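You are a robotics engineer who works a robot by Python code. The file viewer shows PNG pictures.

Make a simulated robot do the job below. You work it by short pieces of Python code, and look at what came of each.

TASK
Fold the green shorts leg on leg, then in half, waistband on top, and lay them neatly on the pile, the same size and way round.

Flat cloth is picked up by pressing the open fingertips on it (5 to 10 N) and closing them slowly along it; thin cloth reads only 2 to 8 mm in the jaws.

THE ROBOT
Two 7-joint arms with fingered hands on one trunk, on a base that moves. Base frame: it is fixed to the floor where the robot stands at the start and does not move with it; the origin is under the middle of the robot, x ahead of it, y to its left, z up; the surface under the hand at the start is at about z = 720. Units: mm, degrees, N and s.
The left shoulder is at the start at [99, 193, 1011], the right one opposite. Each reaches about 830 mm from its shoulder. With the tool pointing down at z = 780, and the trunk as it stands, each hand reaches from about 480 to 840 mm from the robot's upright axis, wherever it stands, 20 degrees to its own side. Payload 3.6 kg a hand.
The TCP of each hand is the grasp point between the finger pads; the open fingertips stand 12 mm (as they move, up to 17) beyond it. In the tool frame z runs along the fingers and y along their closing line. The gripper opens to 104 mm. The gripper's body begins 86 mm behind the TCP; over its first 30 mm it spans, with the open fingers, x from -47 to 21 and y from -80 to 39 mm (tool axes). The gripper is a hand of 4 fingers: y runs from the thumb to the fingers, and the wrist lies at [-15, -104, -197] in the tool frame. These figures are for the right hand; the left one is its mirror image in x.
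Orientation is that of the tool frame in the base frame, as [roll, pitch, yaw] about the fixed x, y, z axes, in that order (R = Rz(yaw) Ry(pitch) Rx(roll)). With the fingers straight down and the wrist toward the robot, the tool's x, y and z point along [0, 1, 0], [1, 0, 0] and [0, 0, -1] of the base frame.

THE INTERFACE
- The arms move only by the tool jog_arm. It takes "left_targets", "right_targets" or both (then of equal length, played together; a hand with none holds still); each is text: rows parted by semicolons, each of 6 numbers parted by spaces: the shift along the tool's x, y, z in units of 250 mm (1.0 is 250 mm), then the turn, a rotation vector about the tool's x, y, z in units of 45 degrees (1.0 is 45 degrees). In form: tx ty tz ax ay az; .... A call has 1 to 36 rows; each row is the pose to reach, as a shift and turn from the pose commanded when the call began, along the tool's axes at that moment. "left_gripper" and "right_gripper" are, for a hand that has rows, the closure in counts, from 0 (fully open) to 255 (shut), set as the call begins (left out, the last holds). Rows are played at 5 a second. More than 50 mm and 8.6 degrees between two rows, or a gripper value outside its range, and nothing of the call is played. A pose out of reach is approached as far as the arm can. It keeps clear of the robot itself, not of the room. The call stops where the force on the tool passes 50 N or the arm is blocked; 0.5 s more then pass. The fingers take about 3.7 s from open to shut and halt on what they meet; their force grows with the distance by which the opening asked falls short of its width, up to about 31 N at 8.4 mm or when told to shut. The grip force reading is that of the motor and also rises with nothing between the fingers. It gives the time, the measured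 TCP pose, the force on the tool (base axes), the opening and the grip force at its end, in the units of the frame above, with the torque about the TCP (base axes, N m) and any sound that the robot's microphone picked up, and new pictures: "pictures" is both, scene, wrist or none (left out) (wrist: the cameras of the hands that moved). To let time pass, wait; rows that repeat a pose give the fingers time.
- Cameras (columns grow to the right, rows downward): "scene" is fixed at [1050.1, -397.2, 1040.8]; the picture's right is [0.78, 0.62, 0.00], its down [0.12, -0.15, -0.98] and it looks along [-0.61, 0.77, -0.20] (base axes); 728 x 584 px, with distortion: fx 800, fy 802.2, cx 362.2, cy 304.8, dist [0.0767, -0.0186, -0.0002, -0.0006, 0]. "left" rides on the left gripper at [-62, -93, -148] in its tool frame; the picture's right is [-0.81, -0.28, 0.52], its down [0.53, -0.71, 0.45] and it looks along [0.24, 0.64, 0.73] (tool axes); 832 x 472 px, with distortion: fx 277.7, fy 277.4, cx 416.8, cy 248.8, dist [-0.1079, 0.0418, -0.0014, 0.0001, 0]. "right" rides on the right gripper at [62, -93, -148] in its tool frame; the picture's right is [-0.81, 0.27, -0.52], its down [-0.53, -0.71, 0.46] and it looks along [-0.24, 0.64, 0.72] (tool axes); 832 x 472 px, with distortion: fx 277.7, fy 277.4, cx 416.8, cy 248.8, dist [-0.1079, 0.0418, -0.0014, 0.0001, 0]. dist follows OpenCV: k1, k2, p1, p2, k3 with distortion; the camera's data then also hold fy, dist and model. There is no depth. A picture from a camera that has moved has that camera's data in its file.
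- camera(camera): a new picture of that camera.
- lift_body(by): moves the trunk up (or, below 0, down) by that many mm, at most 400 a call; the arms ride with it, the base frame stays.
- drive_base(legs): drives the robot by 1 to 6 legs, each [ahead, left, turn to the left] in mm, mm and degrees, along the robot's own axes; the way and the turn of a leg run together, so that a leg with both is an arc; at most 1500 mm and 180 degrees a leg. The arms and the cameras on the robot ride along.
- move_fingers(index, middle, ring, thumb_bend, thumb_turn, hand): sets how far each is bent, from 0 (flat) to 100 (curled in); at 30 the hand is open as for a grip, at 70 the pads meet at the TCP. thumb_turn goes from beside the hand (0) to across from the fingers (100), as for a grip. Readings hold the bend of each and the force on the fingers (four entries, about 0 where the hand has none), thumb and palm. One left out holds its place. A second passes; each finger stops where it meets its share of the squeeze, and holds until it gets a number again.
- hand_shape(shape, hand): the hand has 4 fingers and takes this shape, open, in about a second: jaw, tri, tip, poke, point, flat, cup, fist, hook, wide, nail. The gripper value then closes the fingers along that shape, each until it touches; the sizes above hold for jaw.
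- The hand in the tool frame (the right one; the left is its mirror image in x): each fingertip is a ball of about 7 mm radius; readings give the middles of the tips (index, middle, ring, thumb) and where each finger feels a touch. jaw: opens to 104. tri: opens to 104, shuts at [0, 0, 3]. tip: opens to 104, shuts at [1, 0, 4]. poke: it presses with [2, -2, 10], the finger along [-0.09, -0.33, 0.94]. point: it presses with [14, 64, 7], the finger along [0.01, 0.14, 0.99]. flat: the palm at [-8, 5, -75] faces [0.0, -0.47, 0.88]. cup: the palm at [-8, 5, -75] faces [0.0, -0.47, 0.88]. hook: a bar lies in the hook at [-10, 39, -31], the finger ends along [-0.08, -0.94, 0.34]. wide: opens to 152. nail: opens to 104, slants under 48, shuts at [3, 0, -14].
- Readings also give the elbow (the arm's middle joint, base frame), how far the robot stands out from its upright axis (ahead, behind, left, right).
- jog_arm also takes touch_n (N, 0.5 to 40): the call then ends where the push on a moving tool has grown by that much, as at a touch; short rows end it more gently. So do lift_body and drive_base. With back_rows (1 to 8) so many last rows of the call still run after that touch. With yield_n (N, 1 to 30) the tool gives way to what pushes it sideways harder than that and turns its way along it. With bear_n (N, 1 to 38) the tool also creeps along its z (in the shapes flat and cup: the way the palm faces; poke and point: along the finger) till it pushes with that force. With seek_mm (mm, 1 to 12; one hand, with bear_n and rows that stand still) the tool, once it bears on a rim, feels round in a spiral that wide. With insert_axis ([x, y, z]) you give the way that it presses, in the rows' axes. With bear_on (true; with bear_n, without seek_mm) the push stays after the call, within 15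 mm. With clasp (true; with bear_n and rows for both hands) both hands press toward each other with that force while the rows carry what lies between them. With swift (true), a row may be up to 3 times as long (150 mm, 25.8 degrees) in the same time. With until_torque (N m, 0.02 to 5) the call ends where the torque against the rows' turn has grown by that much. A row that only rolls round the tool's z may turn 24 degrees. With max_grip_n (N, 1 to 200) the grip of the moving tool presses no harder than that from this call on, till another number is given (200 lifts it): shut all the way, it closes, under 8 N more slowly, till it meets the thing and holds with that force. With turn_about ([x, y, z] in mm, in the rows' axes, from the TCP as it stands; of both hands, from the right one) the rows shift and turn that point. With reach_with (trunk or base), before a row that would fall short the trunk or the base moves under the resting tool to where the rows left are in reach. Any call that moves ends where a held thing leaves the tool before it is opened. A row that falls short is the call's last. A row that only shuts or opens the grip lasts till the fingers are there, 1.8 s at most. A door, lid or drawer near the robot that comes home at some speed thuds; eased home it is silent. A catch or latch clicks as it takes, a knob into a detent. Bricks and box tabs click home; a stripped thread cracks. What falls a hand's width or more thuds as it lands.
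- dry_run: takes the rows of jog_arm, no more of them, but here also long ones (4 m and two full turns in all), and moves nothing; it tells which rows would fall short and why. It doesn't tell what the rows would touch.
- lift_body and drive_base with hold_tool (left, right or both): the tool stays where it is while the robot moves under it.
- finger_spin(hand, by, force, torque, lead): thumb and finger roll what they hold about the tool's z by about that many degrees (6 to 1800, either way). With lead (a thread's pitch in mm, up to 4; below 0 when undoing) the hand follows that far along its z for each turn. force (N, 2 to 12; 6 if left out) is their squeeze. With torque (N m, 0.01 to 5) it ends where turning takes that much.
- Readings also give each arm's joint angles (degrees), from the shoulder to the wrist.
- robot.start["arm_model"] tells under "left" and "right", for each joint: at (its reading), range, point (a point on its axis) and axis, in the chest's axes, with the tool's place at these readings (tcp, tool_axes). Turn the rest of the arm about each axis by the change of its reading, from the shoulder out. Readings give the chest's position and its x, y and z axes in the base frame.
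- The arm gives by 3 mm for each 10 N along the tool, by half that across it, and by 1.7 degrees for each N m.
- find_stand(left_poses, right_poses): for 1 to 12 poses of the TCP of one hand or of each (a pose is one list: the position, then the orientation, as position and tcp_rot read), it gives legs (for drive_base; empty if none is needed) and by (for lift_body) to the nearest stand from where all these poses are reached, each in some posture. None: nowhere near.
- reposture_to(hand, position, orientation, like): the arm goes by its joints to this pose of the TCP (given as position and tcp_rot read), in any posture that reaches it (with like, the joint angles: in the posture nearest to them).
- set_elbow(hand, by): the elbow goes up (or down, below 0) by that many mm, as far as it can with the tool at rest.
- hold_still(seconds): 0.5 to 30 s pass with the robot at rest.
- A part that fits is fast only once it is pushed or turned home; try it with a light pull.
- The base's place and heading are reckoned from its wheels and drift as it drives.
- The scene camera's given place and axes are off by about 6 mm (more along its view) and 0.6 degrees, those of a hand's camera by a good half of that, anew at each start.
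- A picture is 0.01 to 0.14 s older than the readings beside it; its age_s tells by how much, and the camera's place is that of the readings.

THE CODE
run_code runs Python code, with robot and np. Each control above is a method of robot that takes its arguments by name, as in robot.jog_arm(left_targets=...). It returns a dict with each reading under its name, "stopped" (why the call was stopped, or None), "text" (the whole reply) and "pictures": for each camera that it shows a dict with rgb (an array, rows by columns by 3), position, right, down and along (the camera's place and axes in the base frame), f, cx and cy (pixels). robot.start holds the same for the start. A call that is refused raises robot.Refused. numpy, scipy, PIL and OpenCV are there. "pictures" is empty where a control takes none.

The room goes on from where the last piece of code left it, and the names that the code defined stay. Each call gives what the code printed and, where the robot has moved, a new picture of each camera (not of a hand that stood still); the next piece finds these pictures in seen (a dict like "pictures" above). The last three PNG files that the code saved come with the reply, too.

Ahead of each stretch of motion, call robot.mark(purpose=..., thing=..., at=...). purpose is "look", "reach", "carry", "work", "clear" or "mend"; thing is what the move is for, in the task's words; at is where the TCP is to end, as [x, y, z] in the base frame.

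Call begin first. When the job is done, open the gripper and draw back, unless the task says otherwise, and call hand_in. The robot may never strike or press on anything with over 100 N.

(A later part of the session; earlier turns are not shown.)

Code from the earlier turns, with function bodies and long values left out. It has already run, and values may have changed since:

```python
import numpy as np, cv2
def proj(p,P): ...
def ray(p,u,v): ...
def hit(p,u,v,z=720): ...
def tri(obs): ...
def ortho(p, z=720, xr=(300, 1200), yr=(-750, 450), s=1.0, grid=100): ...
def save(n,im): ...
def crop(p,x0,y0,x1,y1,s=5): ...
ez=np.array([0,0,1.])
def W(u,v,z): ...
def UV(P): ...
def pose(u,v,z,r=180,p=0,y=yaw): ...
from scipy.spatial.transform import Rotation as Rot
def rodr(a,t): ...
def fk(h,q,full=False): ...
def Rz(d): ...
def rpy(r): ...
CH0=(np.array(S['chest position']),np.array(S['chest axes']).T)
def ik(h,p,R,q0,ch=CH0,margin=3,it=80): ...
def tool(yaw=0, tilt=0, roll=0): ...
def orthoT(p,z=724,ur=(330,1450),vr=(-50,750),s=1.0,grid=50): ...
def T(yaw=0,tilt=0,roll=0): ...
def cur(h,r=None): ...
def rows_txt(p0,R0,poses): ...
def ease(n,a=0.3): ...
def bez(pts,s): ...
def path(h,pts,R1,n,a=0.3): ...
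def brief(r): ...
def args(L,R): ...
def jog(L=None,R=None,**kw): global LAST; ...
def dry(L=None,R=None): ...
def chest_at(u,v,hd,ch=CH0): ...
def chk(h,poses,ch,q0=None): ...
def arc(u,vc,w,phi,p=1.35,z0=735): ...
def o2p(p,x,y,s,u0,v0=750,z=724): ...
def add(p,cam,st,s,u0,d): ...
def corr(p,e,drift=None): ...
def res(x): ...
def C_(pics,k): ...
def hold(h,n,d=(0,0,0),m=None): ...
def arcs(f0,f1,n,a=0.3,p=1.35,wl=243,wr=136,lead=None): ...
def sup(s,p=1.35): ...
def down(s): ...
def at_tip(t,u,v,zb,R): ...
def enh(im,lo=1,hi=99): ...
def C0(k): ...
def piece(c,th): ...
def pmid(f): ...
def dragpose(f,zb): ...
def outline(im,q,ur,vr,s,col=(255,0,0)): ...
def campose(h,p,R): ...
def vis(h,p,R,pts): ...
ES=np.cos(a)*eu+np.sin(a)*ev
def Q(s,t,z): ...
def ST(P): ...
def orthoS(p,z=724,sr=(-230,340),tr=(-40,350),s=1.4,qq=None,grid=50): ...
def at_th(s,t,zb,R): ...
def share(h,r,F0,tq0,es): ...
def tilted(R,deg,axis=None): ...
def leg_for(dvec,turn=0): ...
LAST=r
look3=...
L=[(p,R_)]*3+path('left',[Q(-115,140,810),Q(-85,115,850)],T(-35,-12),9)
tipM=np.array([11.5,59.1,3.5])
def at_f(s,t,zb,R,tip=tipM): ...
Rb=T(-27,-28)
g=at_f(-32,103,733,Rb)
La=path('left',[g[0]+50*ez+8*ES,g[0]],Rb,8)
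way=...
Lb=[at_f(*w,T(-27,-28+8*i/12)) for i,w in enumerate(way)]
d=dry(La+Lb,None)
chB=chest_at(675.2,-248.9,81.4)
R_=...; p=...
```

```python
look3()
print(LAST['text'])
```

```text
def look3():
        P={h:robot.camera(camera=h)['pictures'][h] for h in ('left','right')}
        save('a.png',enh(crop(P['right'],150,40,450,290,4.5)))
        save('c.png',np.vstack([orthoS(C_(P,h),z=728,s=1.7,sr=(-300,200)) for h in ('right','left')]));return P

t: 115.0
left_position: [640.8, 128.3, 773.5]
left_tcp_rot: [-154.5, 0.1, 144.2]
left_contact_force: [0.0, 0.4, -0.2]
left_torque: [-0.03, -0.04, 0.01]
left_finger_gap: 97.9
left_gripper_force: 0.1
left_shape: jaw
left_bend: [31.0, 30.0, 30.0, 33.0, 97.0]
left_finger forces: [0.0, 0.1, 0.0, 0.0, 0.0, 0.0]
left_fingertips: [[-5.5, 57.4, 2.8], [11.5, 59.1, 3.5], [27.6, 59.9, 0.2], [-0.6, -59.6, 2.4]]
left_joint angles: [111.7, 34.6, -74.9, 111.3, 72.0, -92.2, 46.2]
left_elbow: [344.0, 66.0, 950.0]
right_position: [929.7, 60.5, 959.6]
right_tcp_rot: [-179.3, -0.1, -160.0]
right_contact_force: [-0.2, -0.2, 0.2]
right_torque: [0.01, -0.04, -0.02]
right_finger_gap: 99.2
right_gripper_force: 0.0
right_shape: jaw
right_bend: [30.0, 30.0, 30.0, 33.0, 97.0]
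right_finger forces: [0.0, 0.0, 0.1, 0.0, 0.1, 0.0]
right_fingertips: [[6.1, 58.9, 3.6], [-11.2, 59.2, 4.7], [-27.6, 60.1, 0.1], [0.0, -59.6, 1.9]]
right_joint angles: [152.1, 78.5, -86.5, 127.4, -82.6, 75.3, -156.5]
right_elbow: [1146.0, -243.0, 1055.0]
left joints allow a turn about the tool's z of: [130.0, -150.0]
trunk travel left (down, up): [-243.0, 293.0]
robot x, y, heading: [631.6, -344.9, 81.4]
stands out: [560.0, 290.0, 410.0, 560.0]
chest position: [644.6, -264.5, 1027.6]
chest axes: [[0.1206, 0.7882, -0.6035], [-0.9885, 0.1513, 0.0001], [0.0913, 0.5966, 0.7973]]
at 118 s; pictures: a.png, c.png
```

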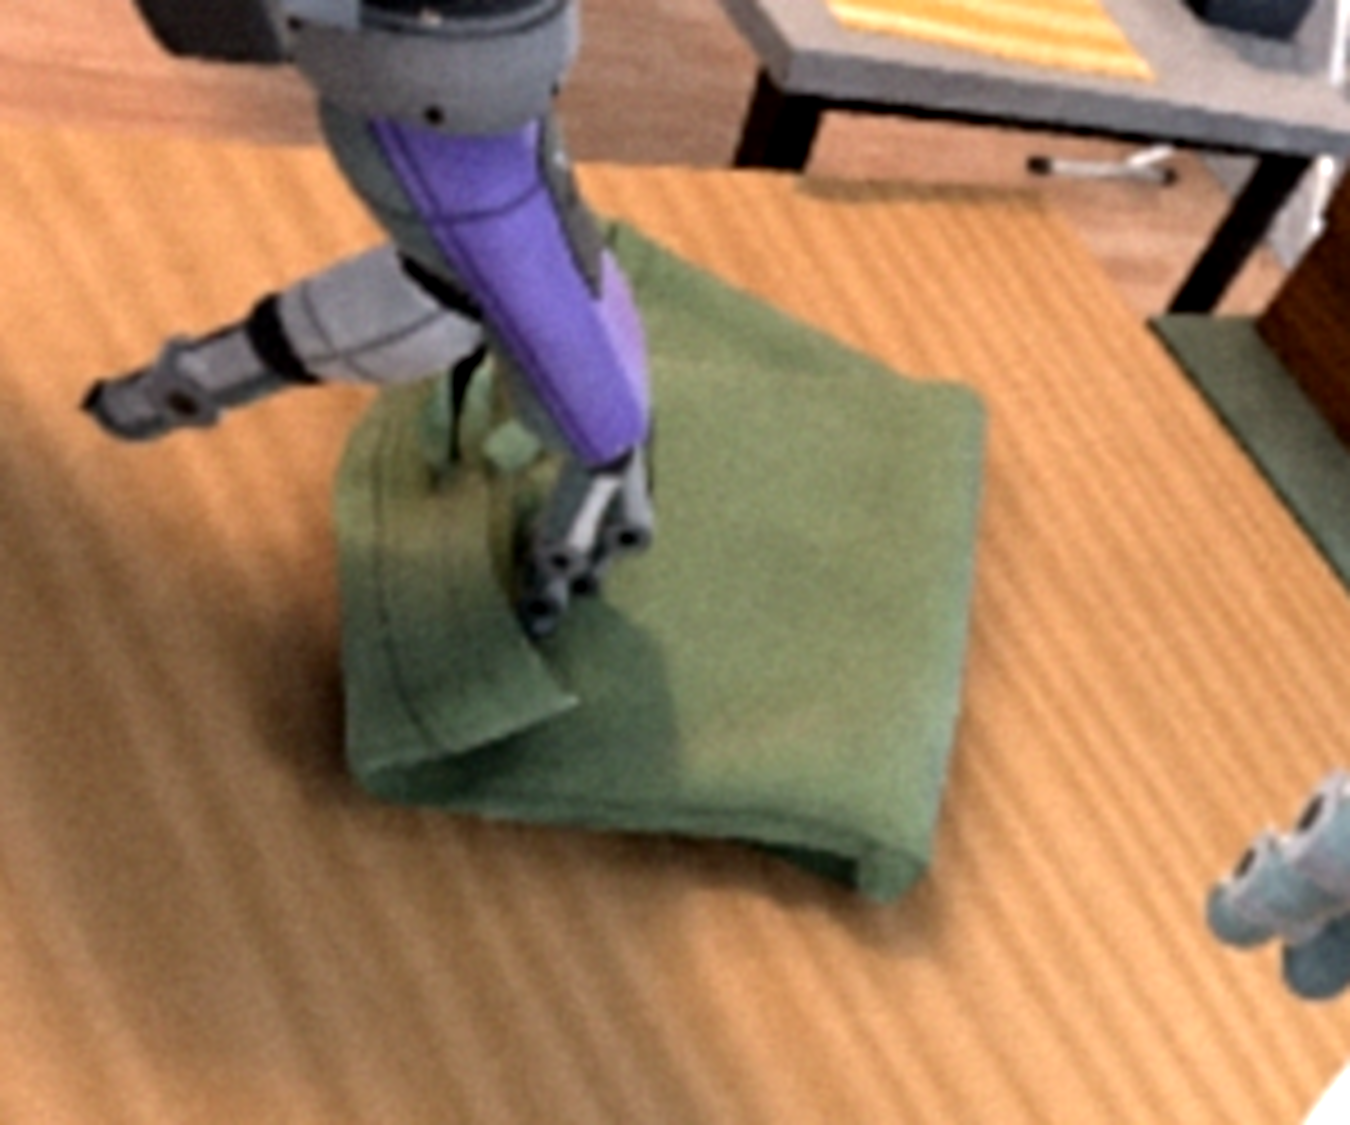

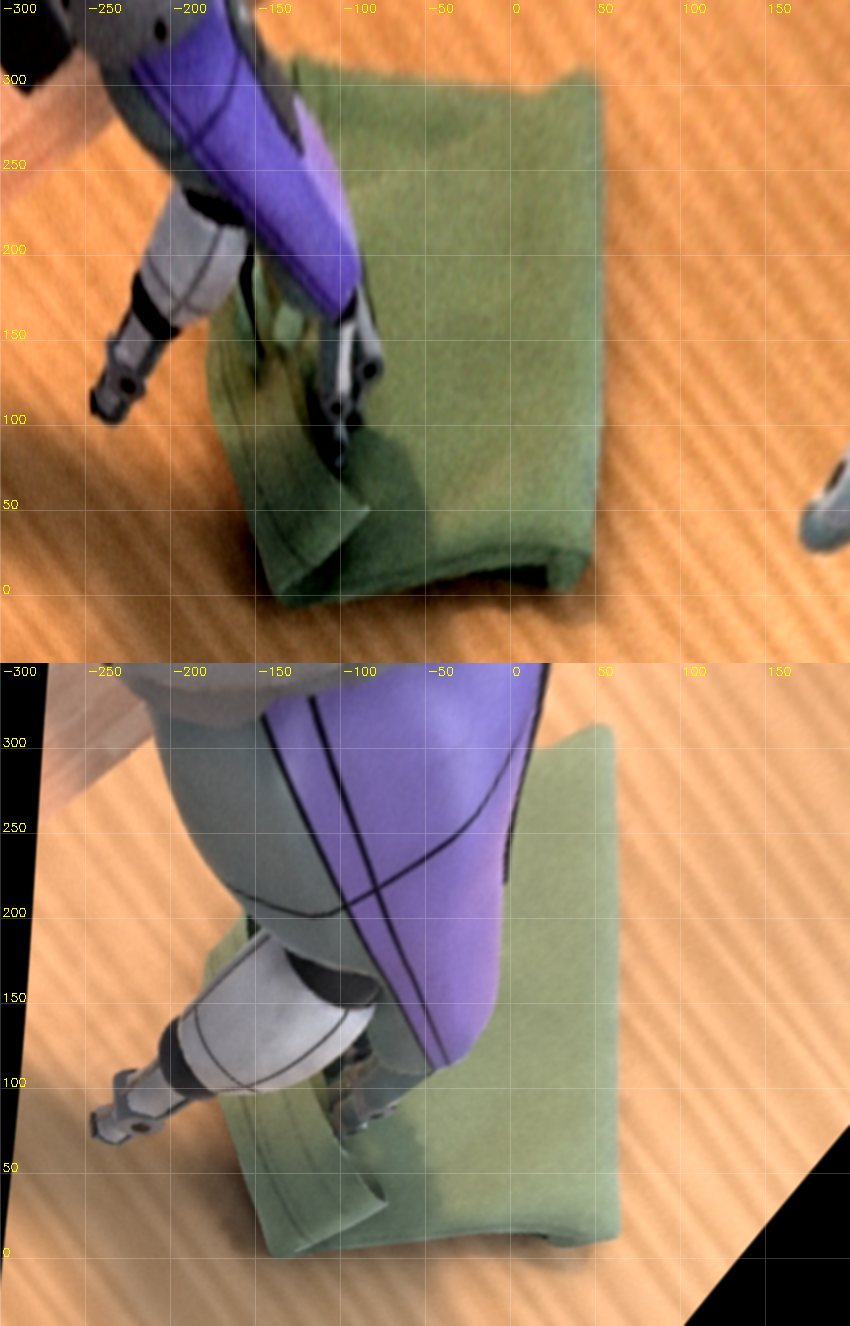

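```python
P={h:robot.camera(camera=h)['pictures'][h] for h in ('left','right','scene')}
save('a.png',enh(crop(P['left'],330,130,700,400,3.6)))
ps=P['scene']
try:
    psc=C_(P,'scene')
except Exception as e:
    print(e);psc=ps
c=proj(psc,Q(-80,130,740));print(c)
x,y=c.astype(int)
save('b.png',enh(crop(ps,max(0,x-130),max(0,y-90),x+130,y+60,5)))
for p,R in Lb: print(ST(p+R@tipM).round(1),UV(p).round(1),np.round(Rot.from_matrix(R).as_euler('xyz',degrees=True),1))
print(way)
```

```text
[437.28589477 455.95377329]
[-40.  101.  739.5] [646.2 279.  770.3] [-152.     0.   144.6]
[-55.   98.  739.5] [638.7 265.3 769.7] [-152.7    0.   144.6]
[-72.   94.  739.5] [630.7 249.4 769.2] [-153.3    0.   144.6]
[-88.  90. 740.] [623.3 234.3 769.1] [-154.     0.   144.6]
[-103.   87.  745.] [615.8 220.5 773.5] [-154.7    0.   144.6]
[-116.   84.  754.] [609.6 208.4 781.8] [-155.3    0.   144.6]
[-129.   81.  762.] [603.4 196.2 789.2] [-156.     0.   144.6]
[-144.   77.  765.] [596.7 181.8 791.6] [-156.7    0.   144.6]
[-160.   73.  763.] [589.3 166.7 789. ] [-157.3    0.   144.6]
[-177.   69.  758.] [581.3 150.9 783.4] [-158.     0.   144.6]
[-194.   65.  753.] [573.3 135.  777.8] [-158.7    0.   144.6]
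[-210.   61.  750.] [566.  120.  774.1] [-159.3    0.   144.6]
[-222.   58.  750.] [560.4 108.6 773.5] [-160.     0.   144.6]
[(-40, 101, 732.5), (-55, 98, 732.5), (-72, 94, 732.5), (-88, 90, 733), (-103, 87, 738), (-116, 84, 747), (-129, 81, 755), (-144, 77, 758), (-160, 73, 756), (-177, 69, 751), (-194, 65, 746), (-210, 61, 743), (-222, 58, 743)]
at 120 s; pictures: a.png, b.png
```

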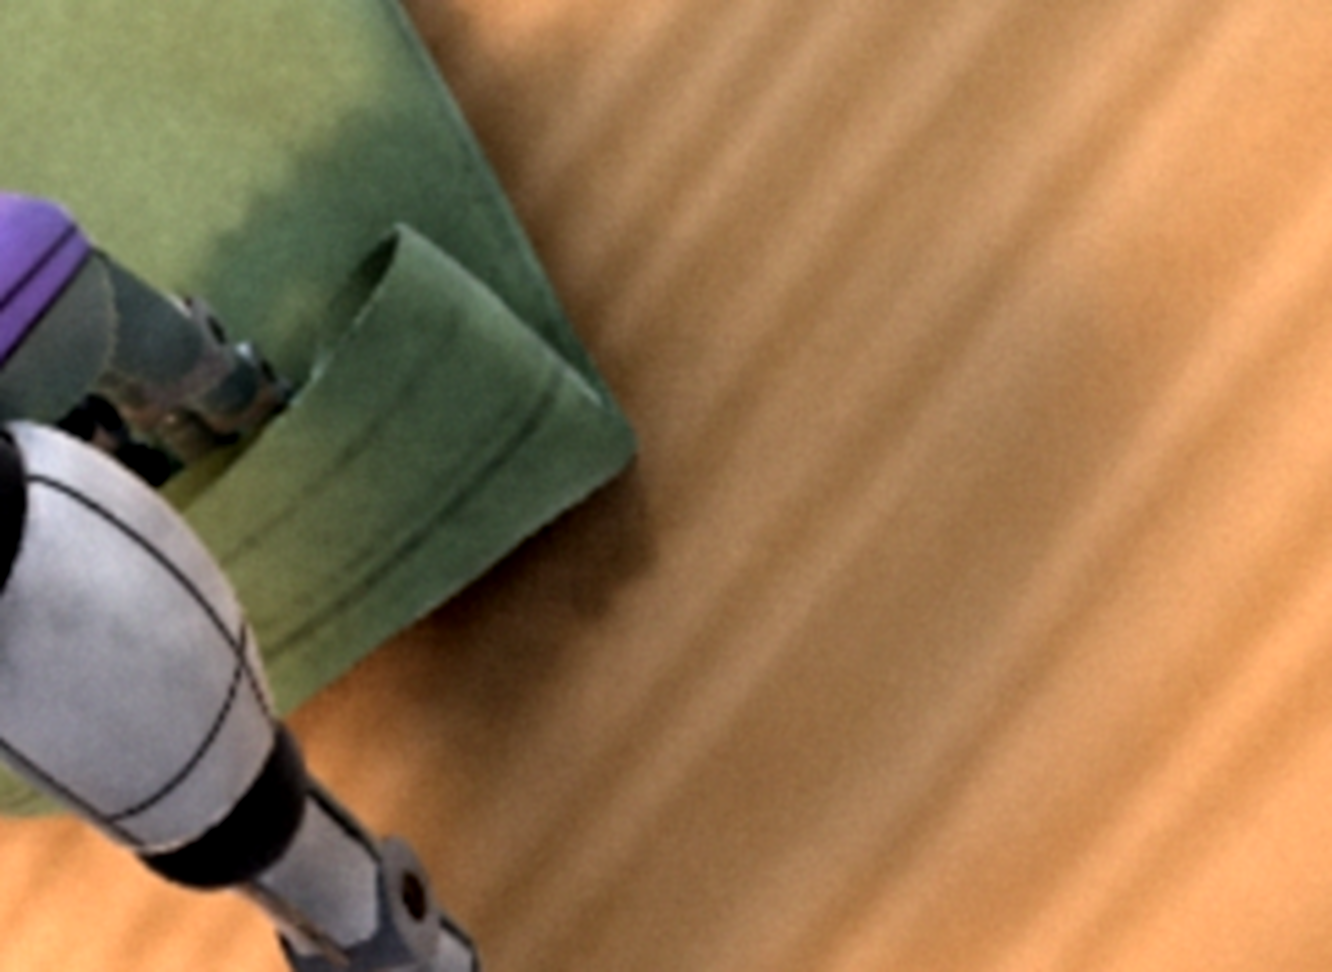

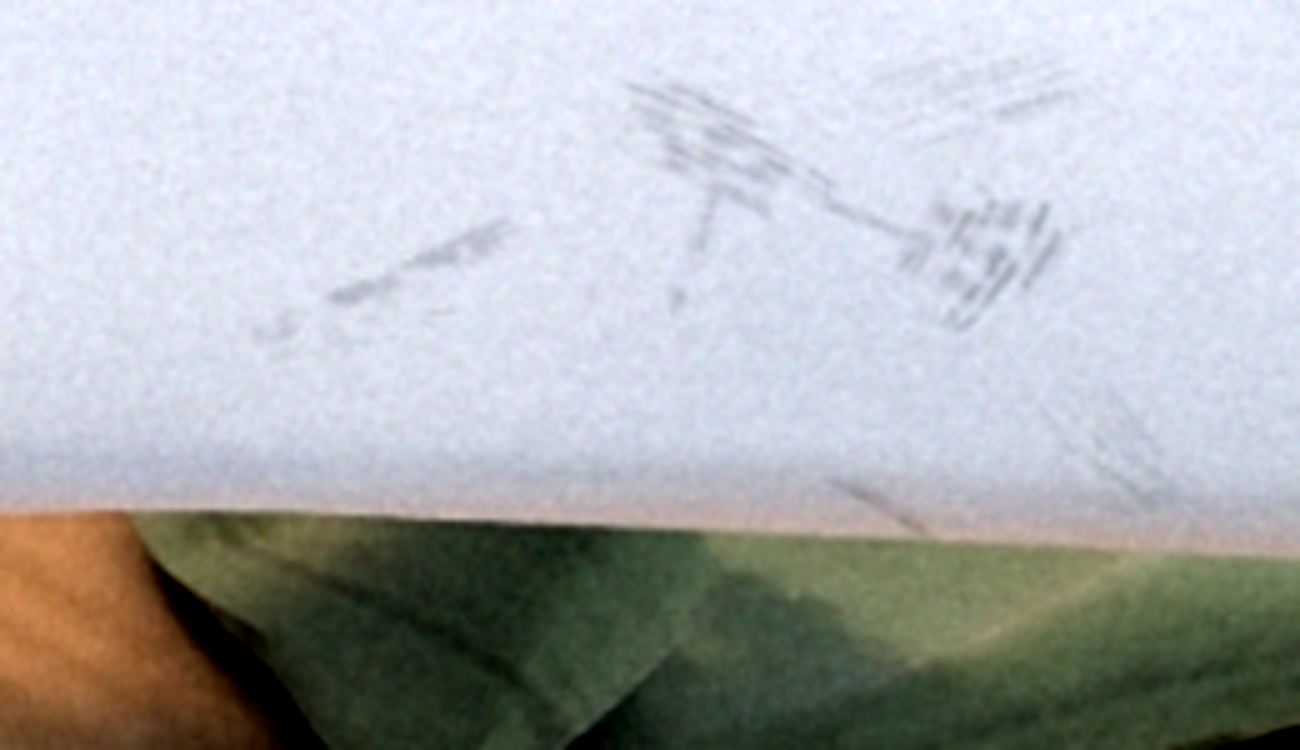

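```python
way2=[(-118,85,740),(-134,82,741),(-150,79,741),(-166,76,739),(-182,73,736),(-197,70,733),(-211,67,731),(-224,64,731)]
Lc=[at_f(s,t,z,R_) for (s,t,z),(_,R_) in zip(way2,Lb[5:])]
d=dry(Lc,None)
if 'every row' in d['text']:
    robot.mark(purpose='work',thing='green shorts (brush the waistband flat)',at=[float(x) for x in Lc[-1][0]])
    r=jog(Lc,None)
    look3()
```

```text
every row is in reach
left fingertips at the last pose, as now bent (base frame): [[601.0, 68.0, 739.0], [588.0, 79.0, 738.0], [575.0, 91.0, 741.0], [533.0, -17.0, 780.0]]
t 124.4 stopped None {"left joints allow a turn about the tool's z of": [230.0, -10.0]}
left uvz [555.4 110.2 761.7] rot [-160.0, -0.2, 144.8] F [-0.2, 0.3, -0.2] gap 98.0 grip 0.0 ff [0.0, 0.0, 0.0, 0.0, 0.0, 0.1]
   q [103.7, 54.7, -73.1, 143.1, 65.3, -90.3, 57.9] elbow [246.  40. 943.] tips [[-5.5, 57.4, 2.8], [11.5, 59.1, 3.5], [27.6, 59.9, 0.2], [-0.6, -59.6, 2.4]]
right uvz [910.9 195.7 959.6] rot [-179.3, 0.0, -160.0] F [-0.1, -0.3, 0.3] gap 99.2 grip 0.0 ff [0.1, 0.0, 0.0, 0.0, 0.1, 0.0]
   q [152.1, 78.5, -86.5, 127.4, -82.6, 75.3, -156.5] elbow [1169.  -73. 1055.] tips [[6.1, 58.9, 3.6], [-11.2, 59.2, 4.7], [-27.6, 60.1, 0.1], [0.0, -59.6, 1.9]]
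base uv [ 675.2 -248.9] 81.4 chest [ 676.3 -167.5 1027.6] out [520.0, 290.0, 500.0, 560.0]
at 125 s; pictures: scene, left, a.png, c.png
```

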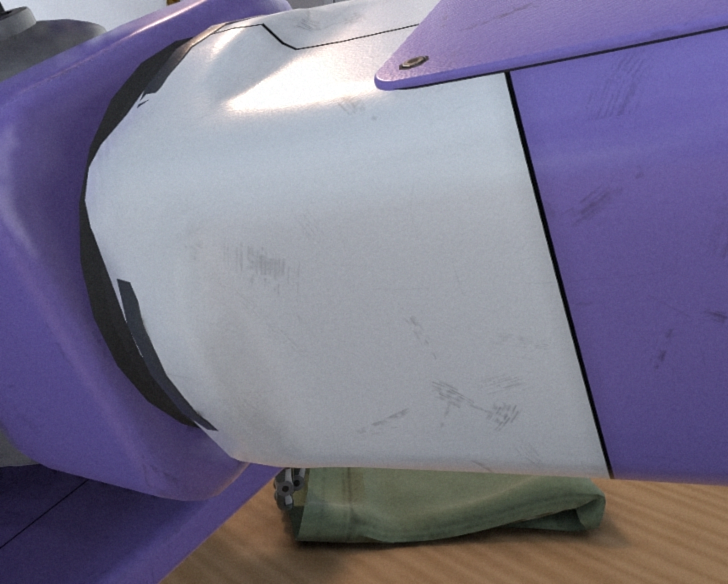

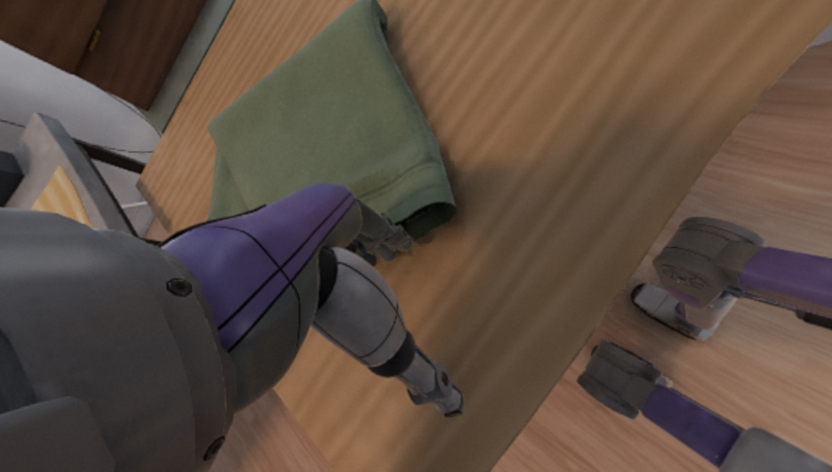

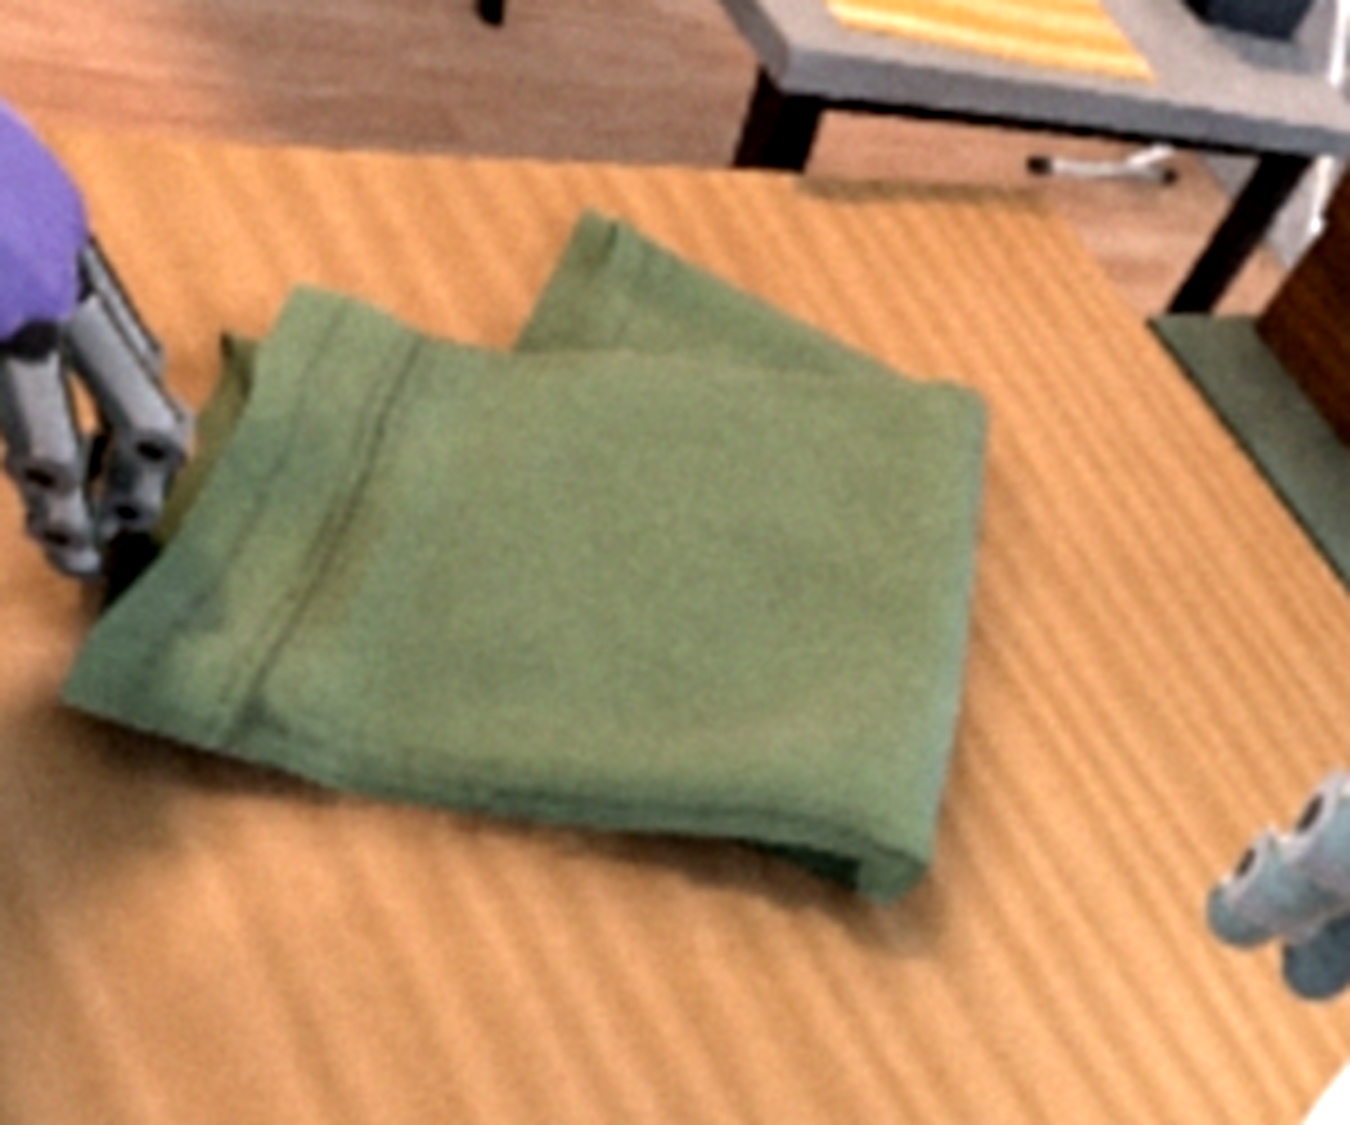

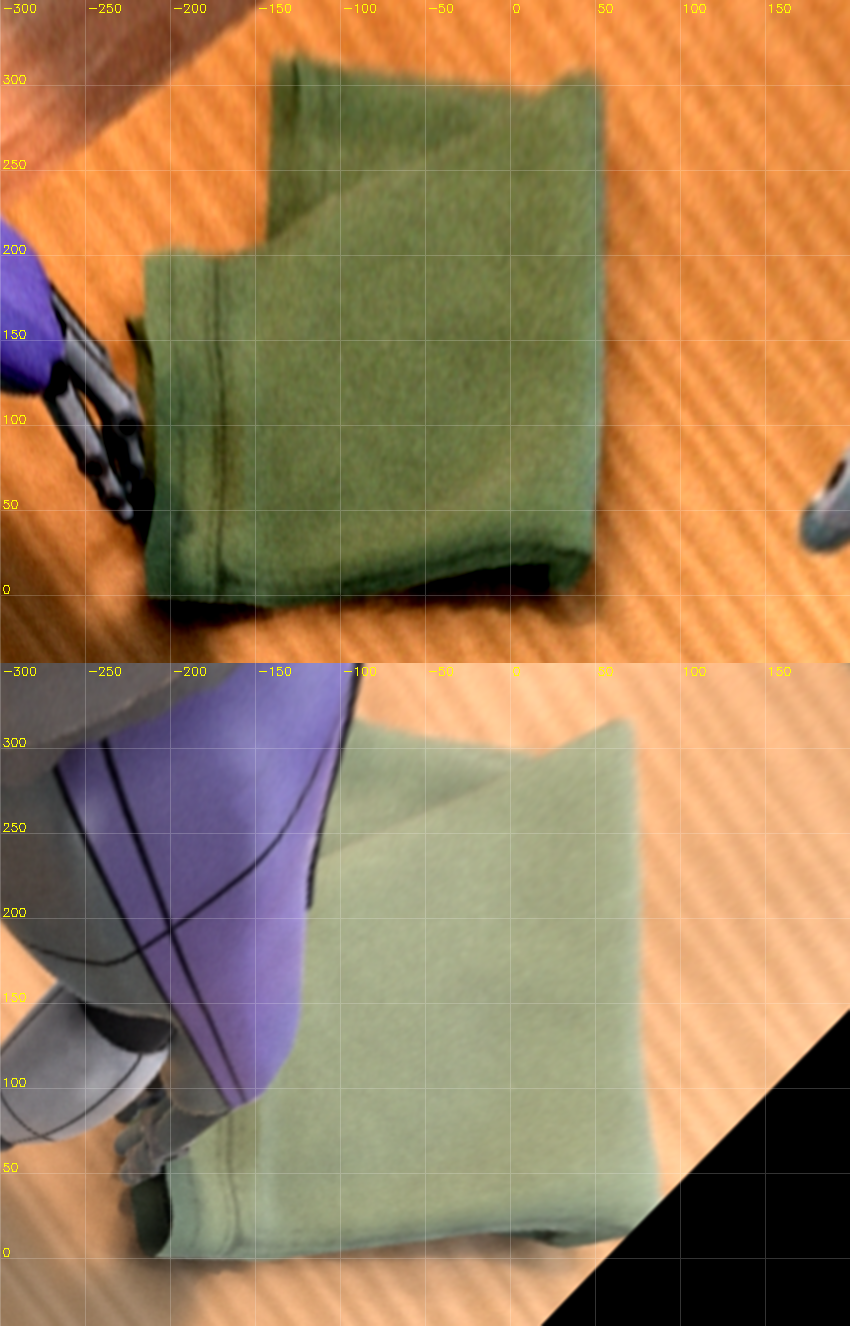

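```python
r=robot.camera(camera='left');PL=C_(r['pictures'],'left')
print(LAST['t'],LAST['left_position'])
# base wheels seen in the left camera
for nm,px,zs in [('A',(700,262),(150,250,350)),('Awheel',(660,305),(50,100)),('B',(620,380),(150,250,350))]:
    print(nm,[UV(hit(PL,*px,z=z)).round() for z in zs])
Rg=T(-40,-7)
gL=Q(38,245,785);gR=Q(38,58,785)
pl,_=cur('left');pr,_=cur('right')
La=path('left',[pl+70*ez,Q(-120,170,850),gL+50*ez,gL],Rg,16)
Ra=path('right',[pr-20*ez+30*ES,gR+90*ez+20*ES,gR],Rg,16)
d=dry(La,Ra)
ch=(np.array(LAST['chest position']),np.array(LAST['chest axes']).T)
print(CH0)
```

```text
124.4 [565.5, 27.9, 761.7]
A [array([ 869., -208.,  150.]), array([ 834., -175.,  250.]), array([ 799., -142.,  350.])]
Awheel [array([ 760., -222.,   50.]), array([ 751., -207.,  100.])]
B [array([ 545., -209.,  150.]), array([ 552., -176.,  250.]), array([ 558., -143.,  350.])]
every row is in reach
left fingertips at the last pose, as now bent (base frame): [[708.0, 423.0, 775.0], [698.0, 437.0, 774.0], [688.0, 450.0, 778.0], [618.0, 351.0, 790.0]]
right fingertips at the last pose, as now bent (base frame): [[827.0, 293.0, 775.0], [838.0, 280.0, 774.0], [850.0, 269.0, 778.0], [742.0, 210.0, 791.0]]
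(array([  82.8,   -0. , 1023.1]), array([[ 0.7949,  0.    ,  0.6068],
       [ 0.    ,  1.    ,  0.    ],
       [-0.6068,  0.    ,  0.7949]]))
at 127 s; pictures: scene
```

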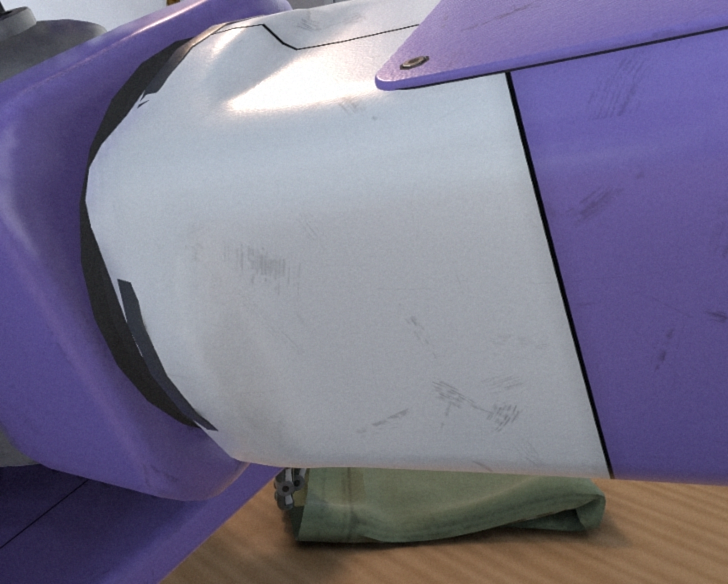

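```python
robot.mark(purpose='reach',thing='folded green shorts (fold edge)',at=[float(x) for x in (gL+gR)/2])
r=jog(La,Ra,left_gripper=80,right_gripper=80)
P={h:robot.camera(camera=h)['pictures'][h] for h in ('left','right')}
save('a.png',np.vstack([enh(crop(P[h],216,100,616,400,2.6)) for h in ('left','right')]))
save('c.png',np.vstack([orthoS(C_(P,h),z=735,s=1.7,sr=(-300,200)) for h in ('right','left')]))
for h in ('left','right'):
    p,R_=cur(h);print(h,[ST(p+R_@np.array(x)).round(1) for x in LAST[h+'_fingertips']])
```

```text
t 130.5 stopped None {"left joints allow a turn about the tool's z of": [10.0, -50.0], "right joints allow a turn about the tool's z of": [70.0, -80.0]}
left uvz [597.4 481.8 785. ] rot [-173.1, 0.1, 131.9] F [-0.1, -0.2, -0.2] gap 71.8 grip 0.1 ff [0.0, 0.1, 0.1, 0.0, 0.1, 0.1]
   q [117.0, 13.0, -65.5, 40.3, 75.0, -67.4, -16.7] elbow [441. 157. 973.] tips [[-5.8, 42.5, 4.1], [11.1, 42.5, 3.7], [26.9, 43.4, 0.2], [0.2, -42.9, 2.4]]
right uvz [741.7 361.7 785.1] rot [-173.1, 0.1, 131.5] F [-0.1, -0.4, 0.2] gap 71.1 grip 0.0 ff [0.1, 0.0, 0.0, 0.0, 0.1, 0.0]
   q [131.5, 20.1, -100.2, 87.3, -114.2, 90.7, -71.8] elbow [ 950.  149. 1034.] tips [[6.1, 43.4, 3.7], [-10.8, 43.4, 4.3], [-27.1, 43.0, -0.7], [0.5, -44.3, 2.5]]
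base uv [ 675.2 -248.9] 81.4 chest [ 676.2 -167.6 1028. ] out [810.0, 290.0, 310.0, 340.0]
left [array([ 79.1, 240.6, 775.8]), array([ 79. , 257.5, 776.2]), array([ 80.3, 273.3, 779.5]), array([ -5.5, 246.2, 787.8])]
right [array([ 80.7,  64.4, 776.2]), array([ 80.6,  47.5, 775.6]), array([ 80.8,  31.3, 780.7]), array([ -6.2,  59. , 787.9])]
at 131 s; pictures: scene, right, left, a.png, c.png
```

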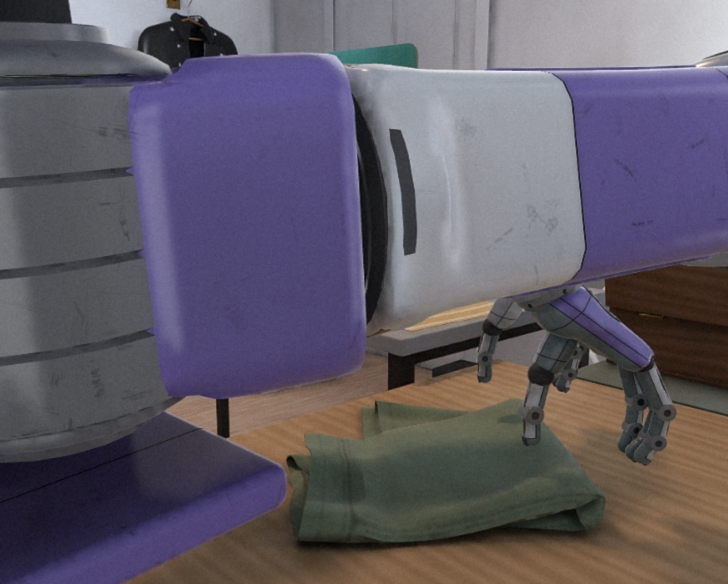

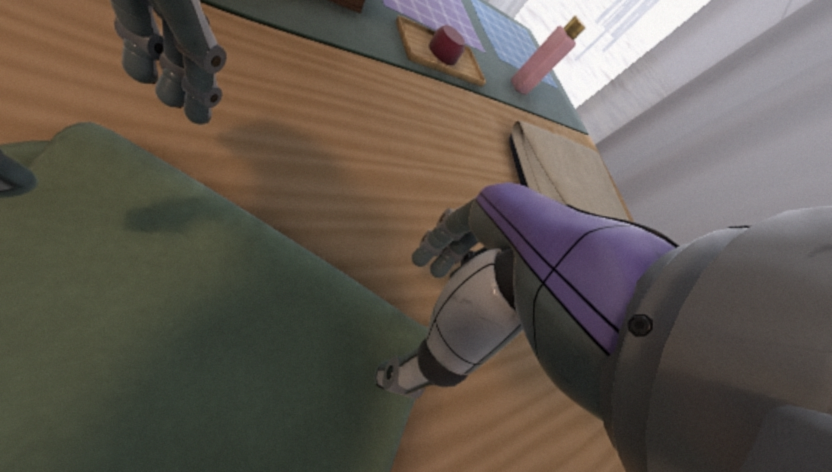

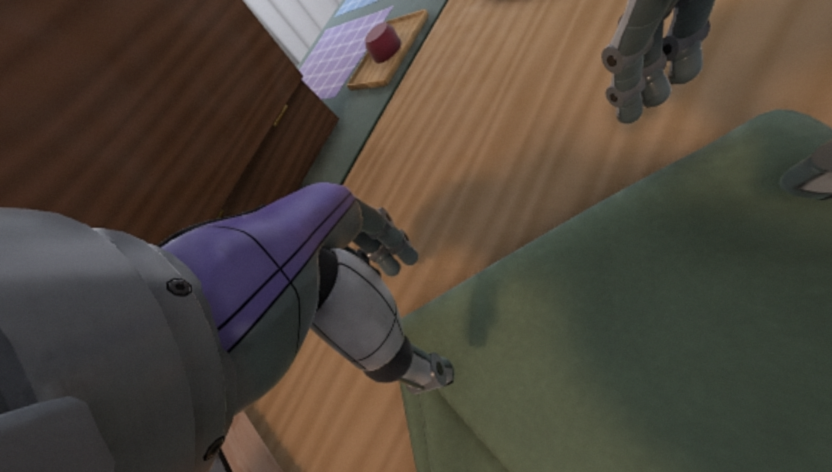

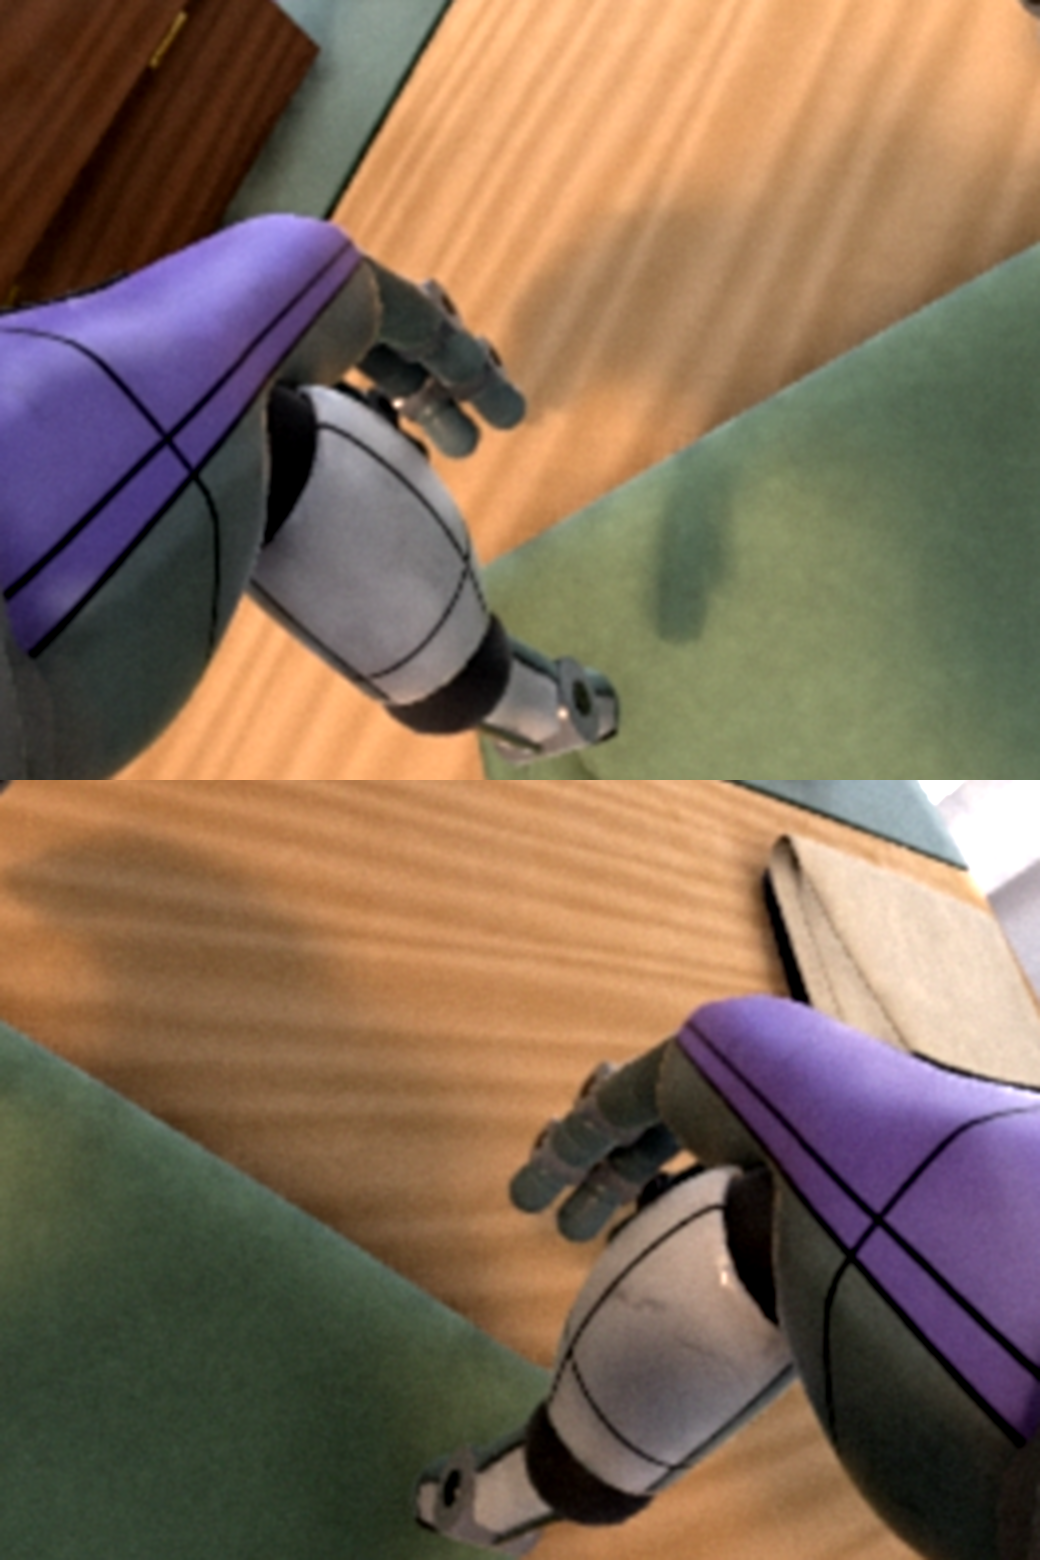

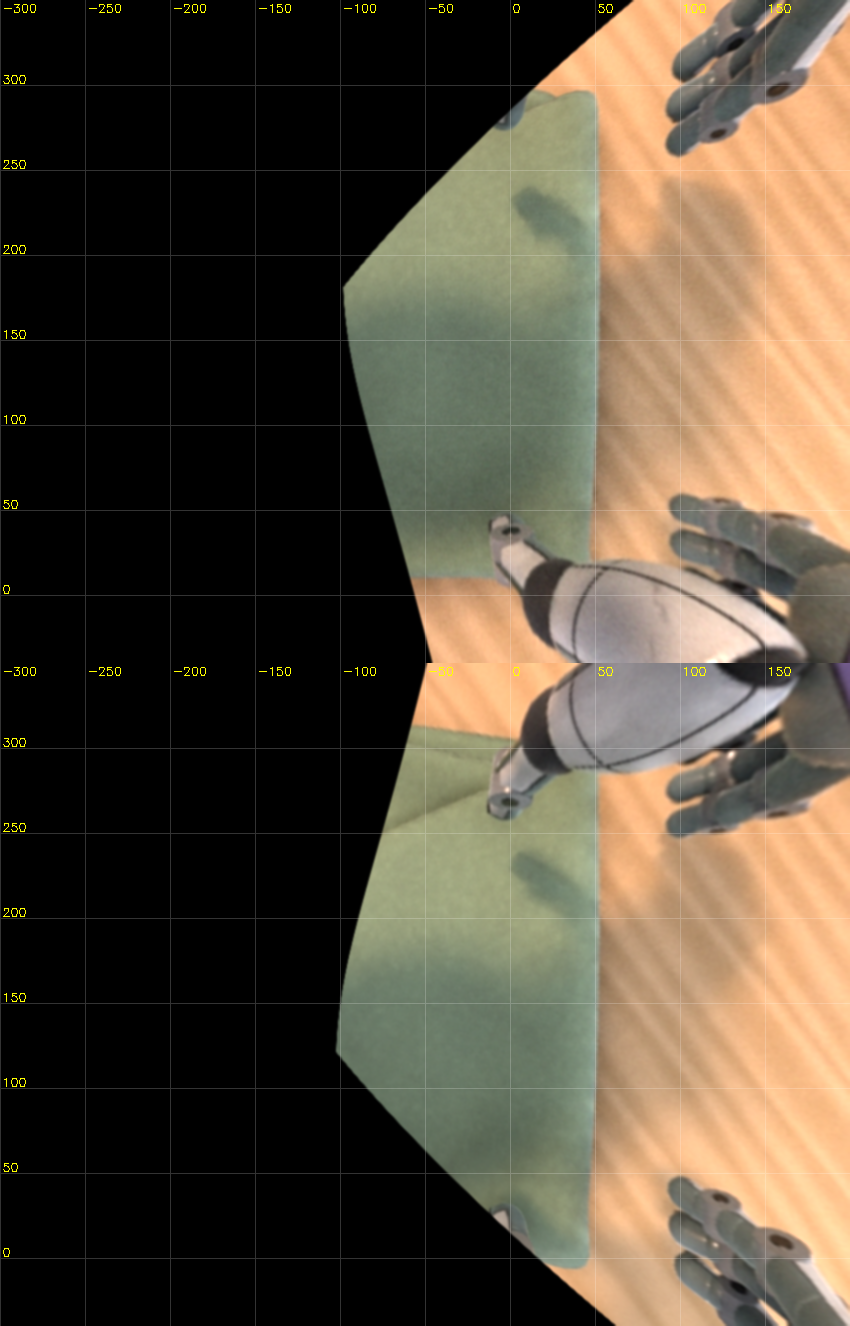

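```python
F0={h:np.array(LAST[h+'_contact_force']) for h in ('left','right')};T0={h:np.array(LAST[h+'_torque']) for h in ('left','right')}
gL=Q(38,242,738);gR=Q(35,56,738)
robot.mark(purpose='reach',thing='folded green shorts (fold edge)',at=[float(x) for x in (gL+gR)/2])
r=jog(path('left',[gL+15*ez,gL],Rg,5),path('right',[gR+15*ez,gR],Rg,5))
r=jog([(gL,Rg)]*5,[(gR,Rg)]*5,bear_n=8)
for h in ('left','right'): share(h,r,F0[h],T0[h],ES)
P={h:robot.camera(camera=h)['pictures'][h] for h in ('left','right','scene')}
save('a.png',np.vstack([enh(crop(P[h],216,150,616,450,2.6)) for h in ('left','right')]))
save('b.png',enh(crop(P['scene'],270,370,700,570,3)))
```

```text
t 131.9 stopped None {"left joints allow a turn about the tool's z of": [10.0, -50.0], "right joints allow a turn about the tool's z of": [70.0, -80.0]}
left uvz [601.5 479.9 737.5] rot [-173.1, 0.1, 131.5] F [0.0, -0.2, 0.3] gap 71.6 grip 0.1 ff [0.0, 0.2, 0.0, 0.0, 0.1, 0.1]
   q [112.6, 11.7, -65.3, 38.2, 73.7, -63.0, -18.9] elbow [448. 153. 950.] tips [[-5.8, 42.5, 4.1], [11.1, 42.5, 3.7], [26.9, 43.4, 0.2], [0.2, -42.9, 2.4]]
right uvz [741.5 357.6 738.1] rot [-173.1, 0.1, 131.6] F [0.0, -0.3, 0.3] gap 71.1 grip 0.1 ff [0.0, 0.1, 0.0, 0.0, 0.1, 0.1]
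   q [127.0, 19.7, -102.7, 87.0, -118.0, 87.4, -69.2] elbow [ 949.  150. 1009.] tips [[6.1, 43.4, 3.7], [-10.8, 43.4, 4.3], [-27.1, 43.0, -0.7], [0.5, -44.3, 2.5]]
base uv [ 675.2 -248.9] 81.4 chest [ 676.3 -167.7 1028. ] out [810.0, 290.0, 300.0, 340.0]
t 133.3 stopped None {'left_mean force': [-0.27, 0.58, 6.47], 'left_touch': [[-10.5, 46.1, 11.6], [8.2, 41.9, 12.4], None, None], 'right_mean force': [0.78, -0.65, 7.32], 'right_touch': [[10.0, 46.3, 11.1], [-9.6, 42.5, 12.4], None, None], "left joints allow a turn about the tool's z of": [10.0, -50.0], "right joints allow a turn about the tool's z of": [70.0, -80.0]}
left uvz [602.  480.2 736.7] rot [-173.8, -0.2, 131.5] F [-0.6, 1.0, 7.8] gap 71.8 grip 0.1 ff [1.7, 5.9, 0.0, 0.1, 0.0, 0.0]
   q [112.2, 12.0, -65.1, 38.9, 73.4, -62.3, -18.7] elbow [446. 153. 948.] tips [[-6.2, 41.3, 3.8], [11.0, 42.2, 4.1], [26.9, 43.4, 0.2], [-0.6, -43.3, 2.9]]
right uvz [741.8 358.3 735.9] rot [-173.5, -0.2, 131.5] F [0.8, -0.7, 8.8] gap 70.6 grip 0.0 ff [2.0, 5.8, 0.0, 0.0, 0.0, 0.0]
   q [126.7, 19.6, -102.9, 86.9, -118.7, 87.1, -68.8] elbow [ 948.  150. 1007.] tips [[5.9, 42.3, 3.1], [-11.2, 42.1, 3.7], [-27.1, 43.0, -0.7], [0.5, -44.3, 2.5]]
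base uv [ 675.2 -248.9] 81.4 chest [ 676.2 -168.8 1028.1] out [810.0, 290.0, 310.0, 340.0]
left Fs 0.4 Fz 8.0  fingers 7.5 thumb 0.5 tipz [np.float64(728.4), np.float64(728.1), np.float64(731.9), np.float64(738.5)]
right Fs 0.5 Fz 8.6  fingers 7.9 thumb 0.7 tipz [np.float64(728.1), np.float64(727.4), np.float64(731.6), np.float64(738.4)]
at 133 s; pictures: scene, right, left, a.png, b.png
```

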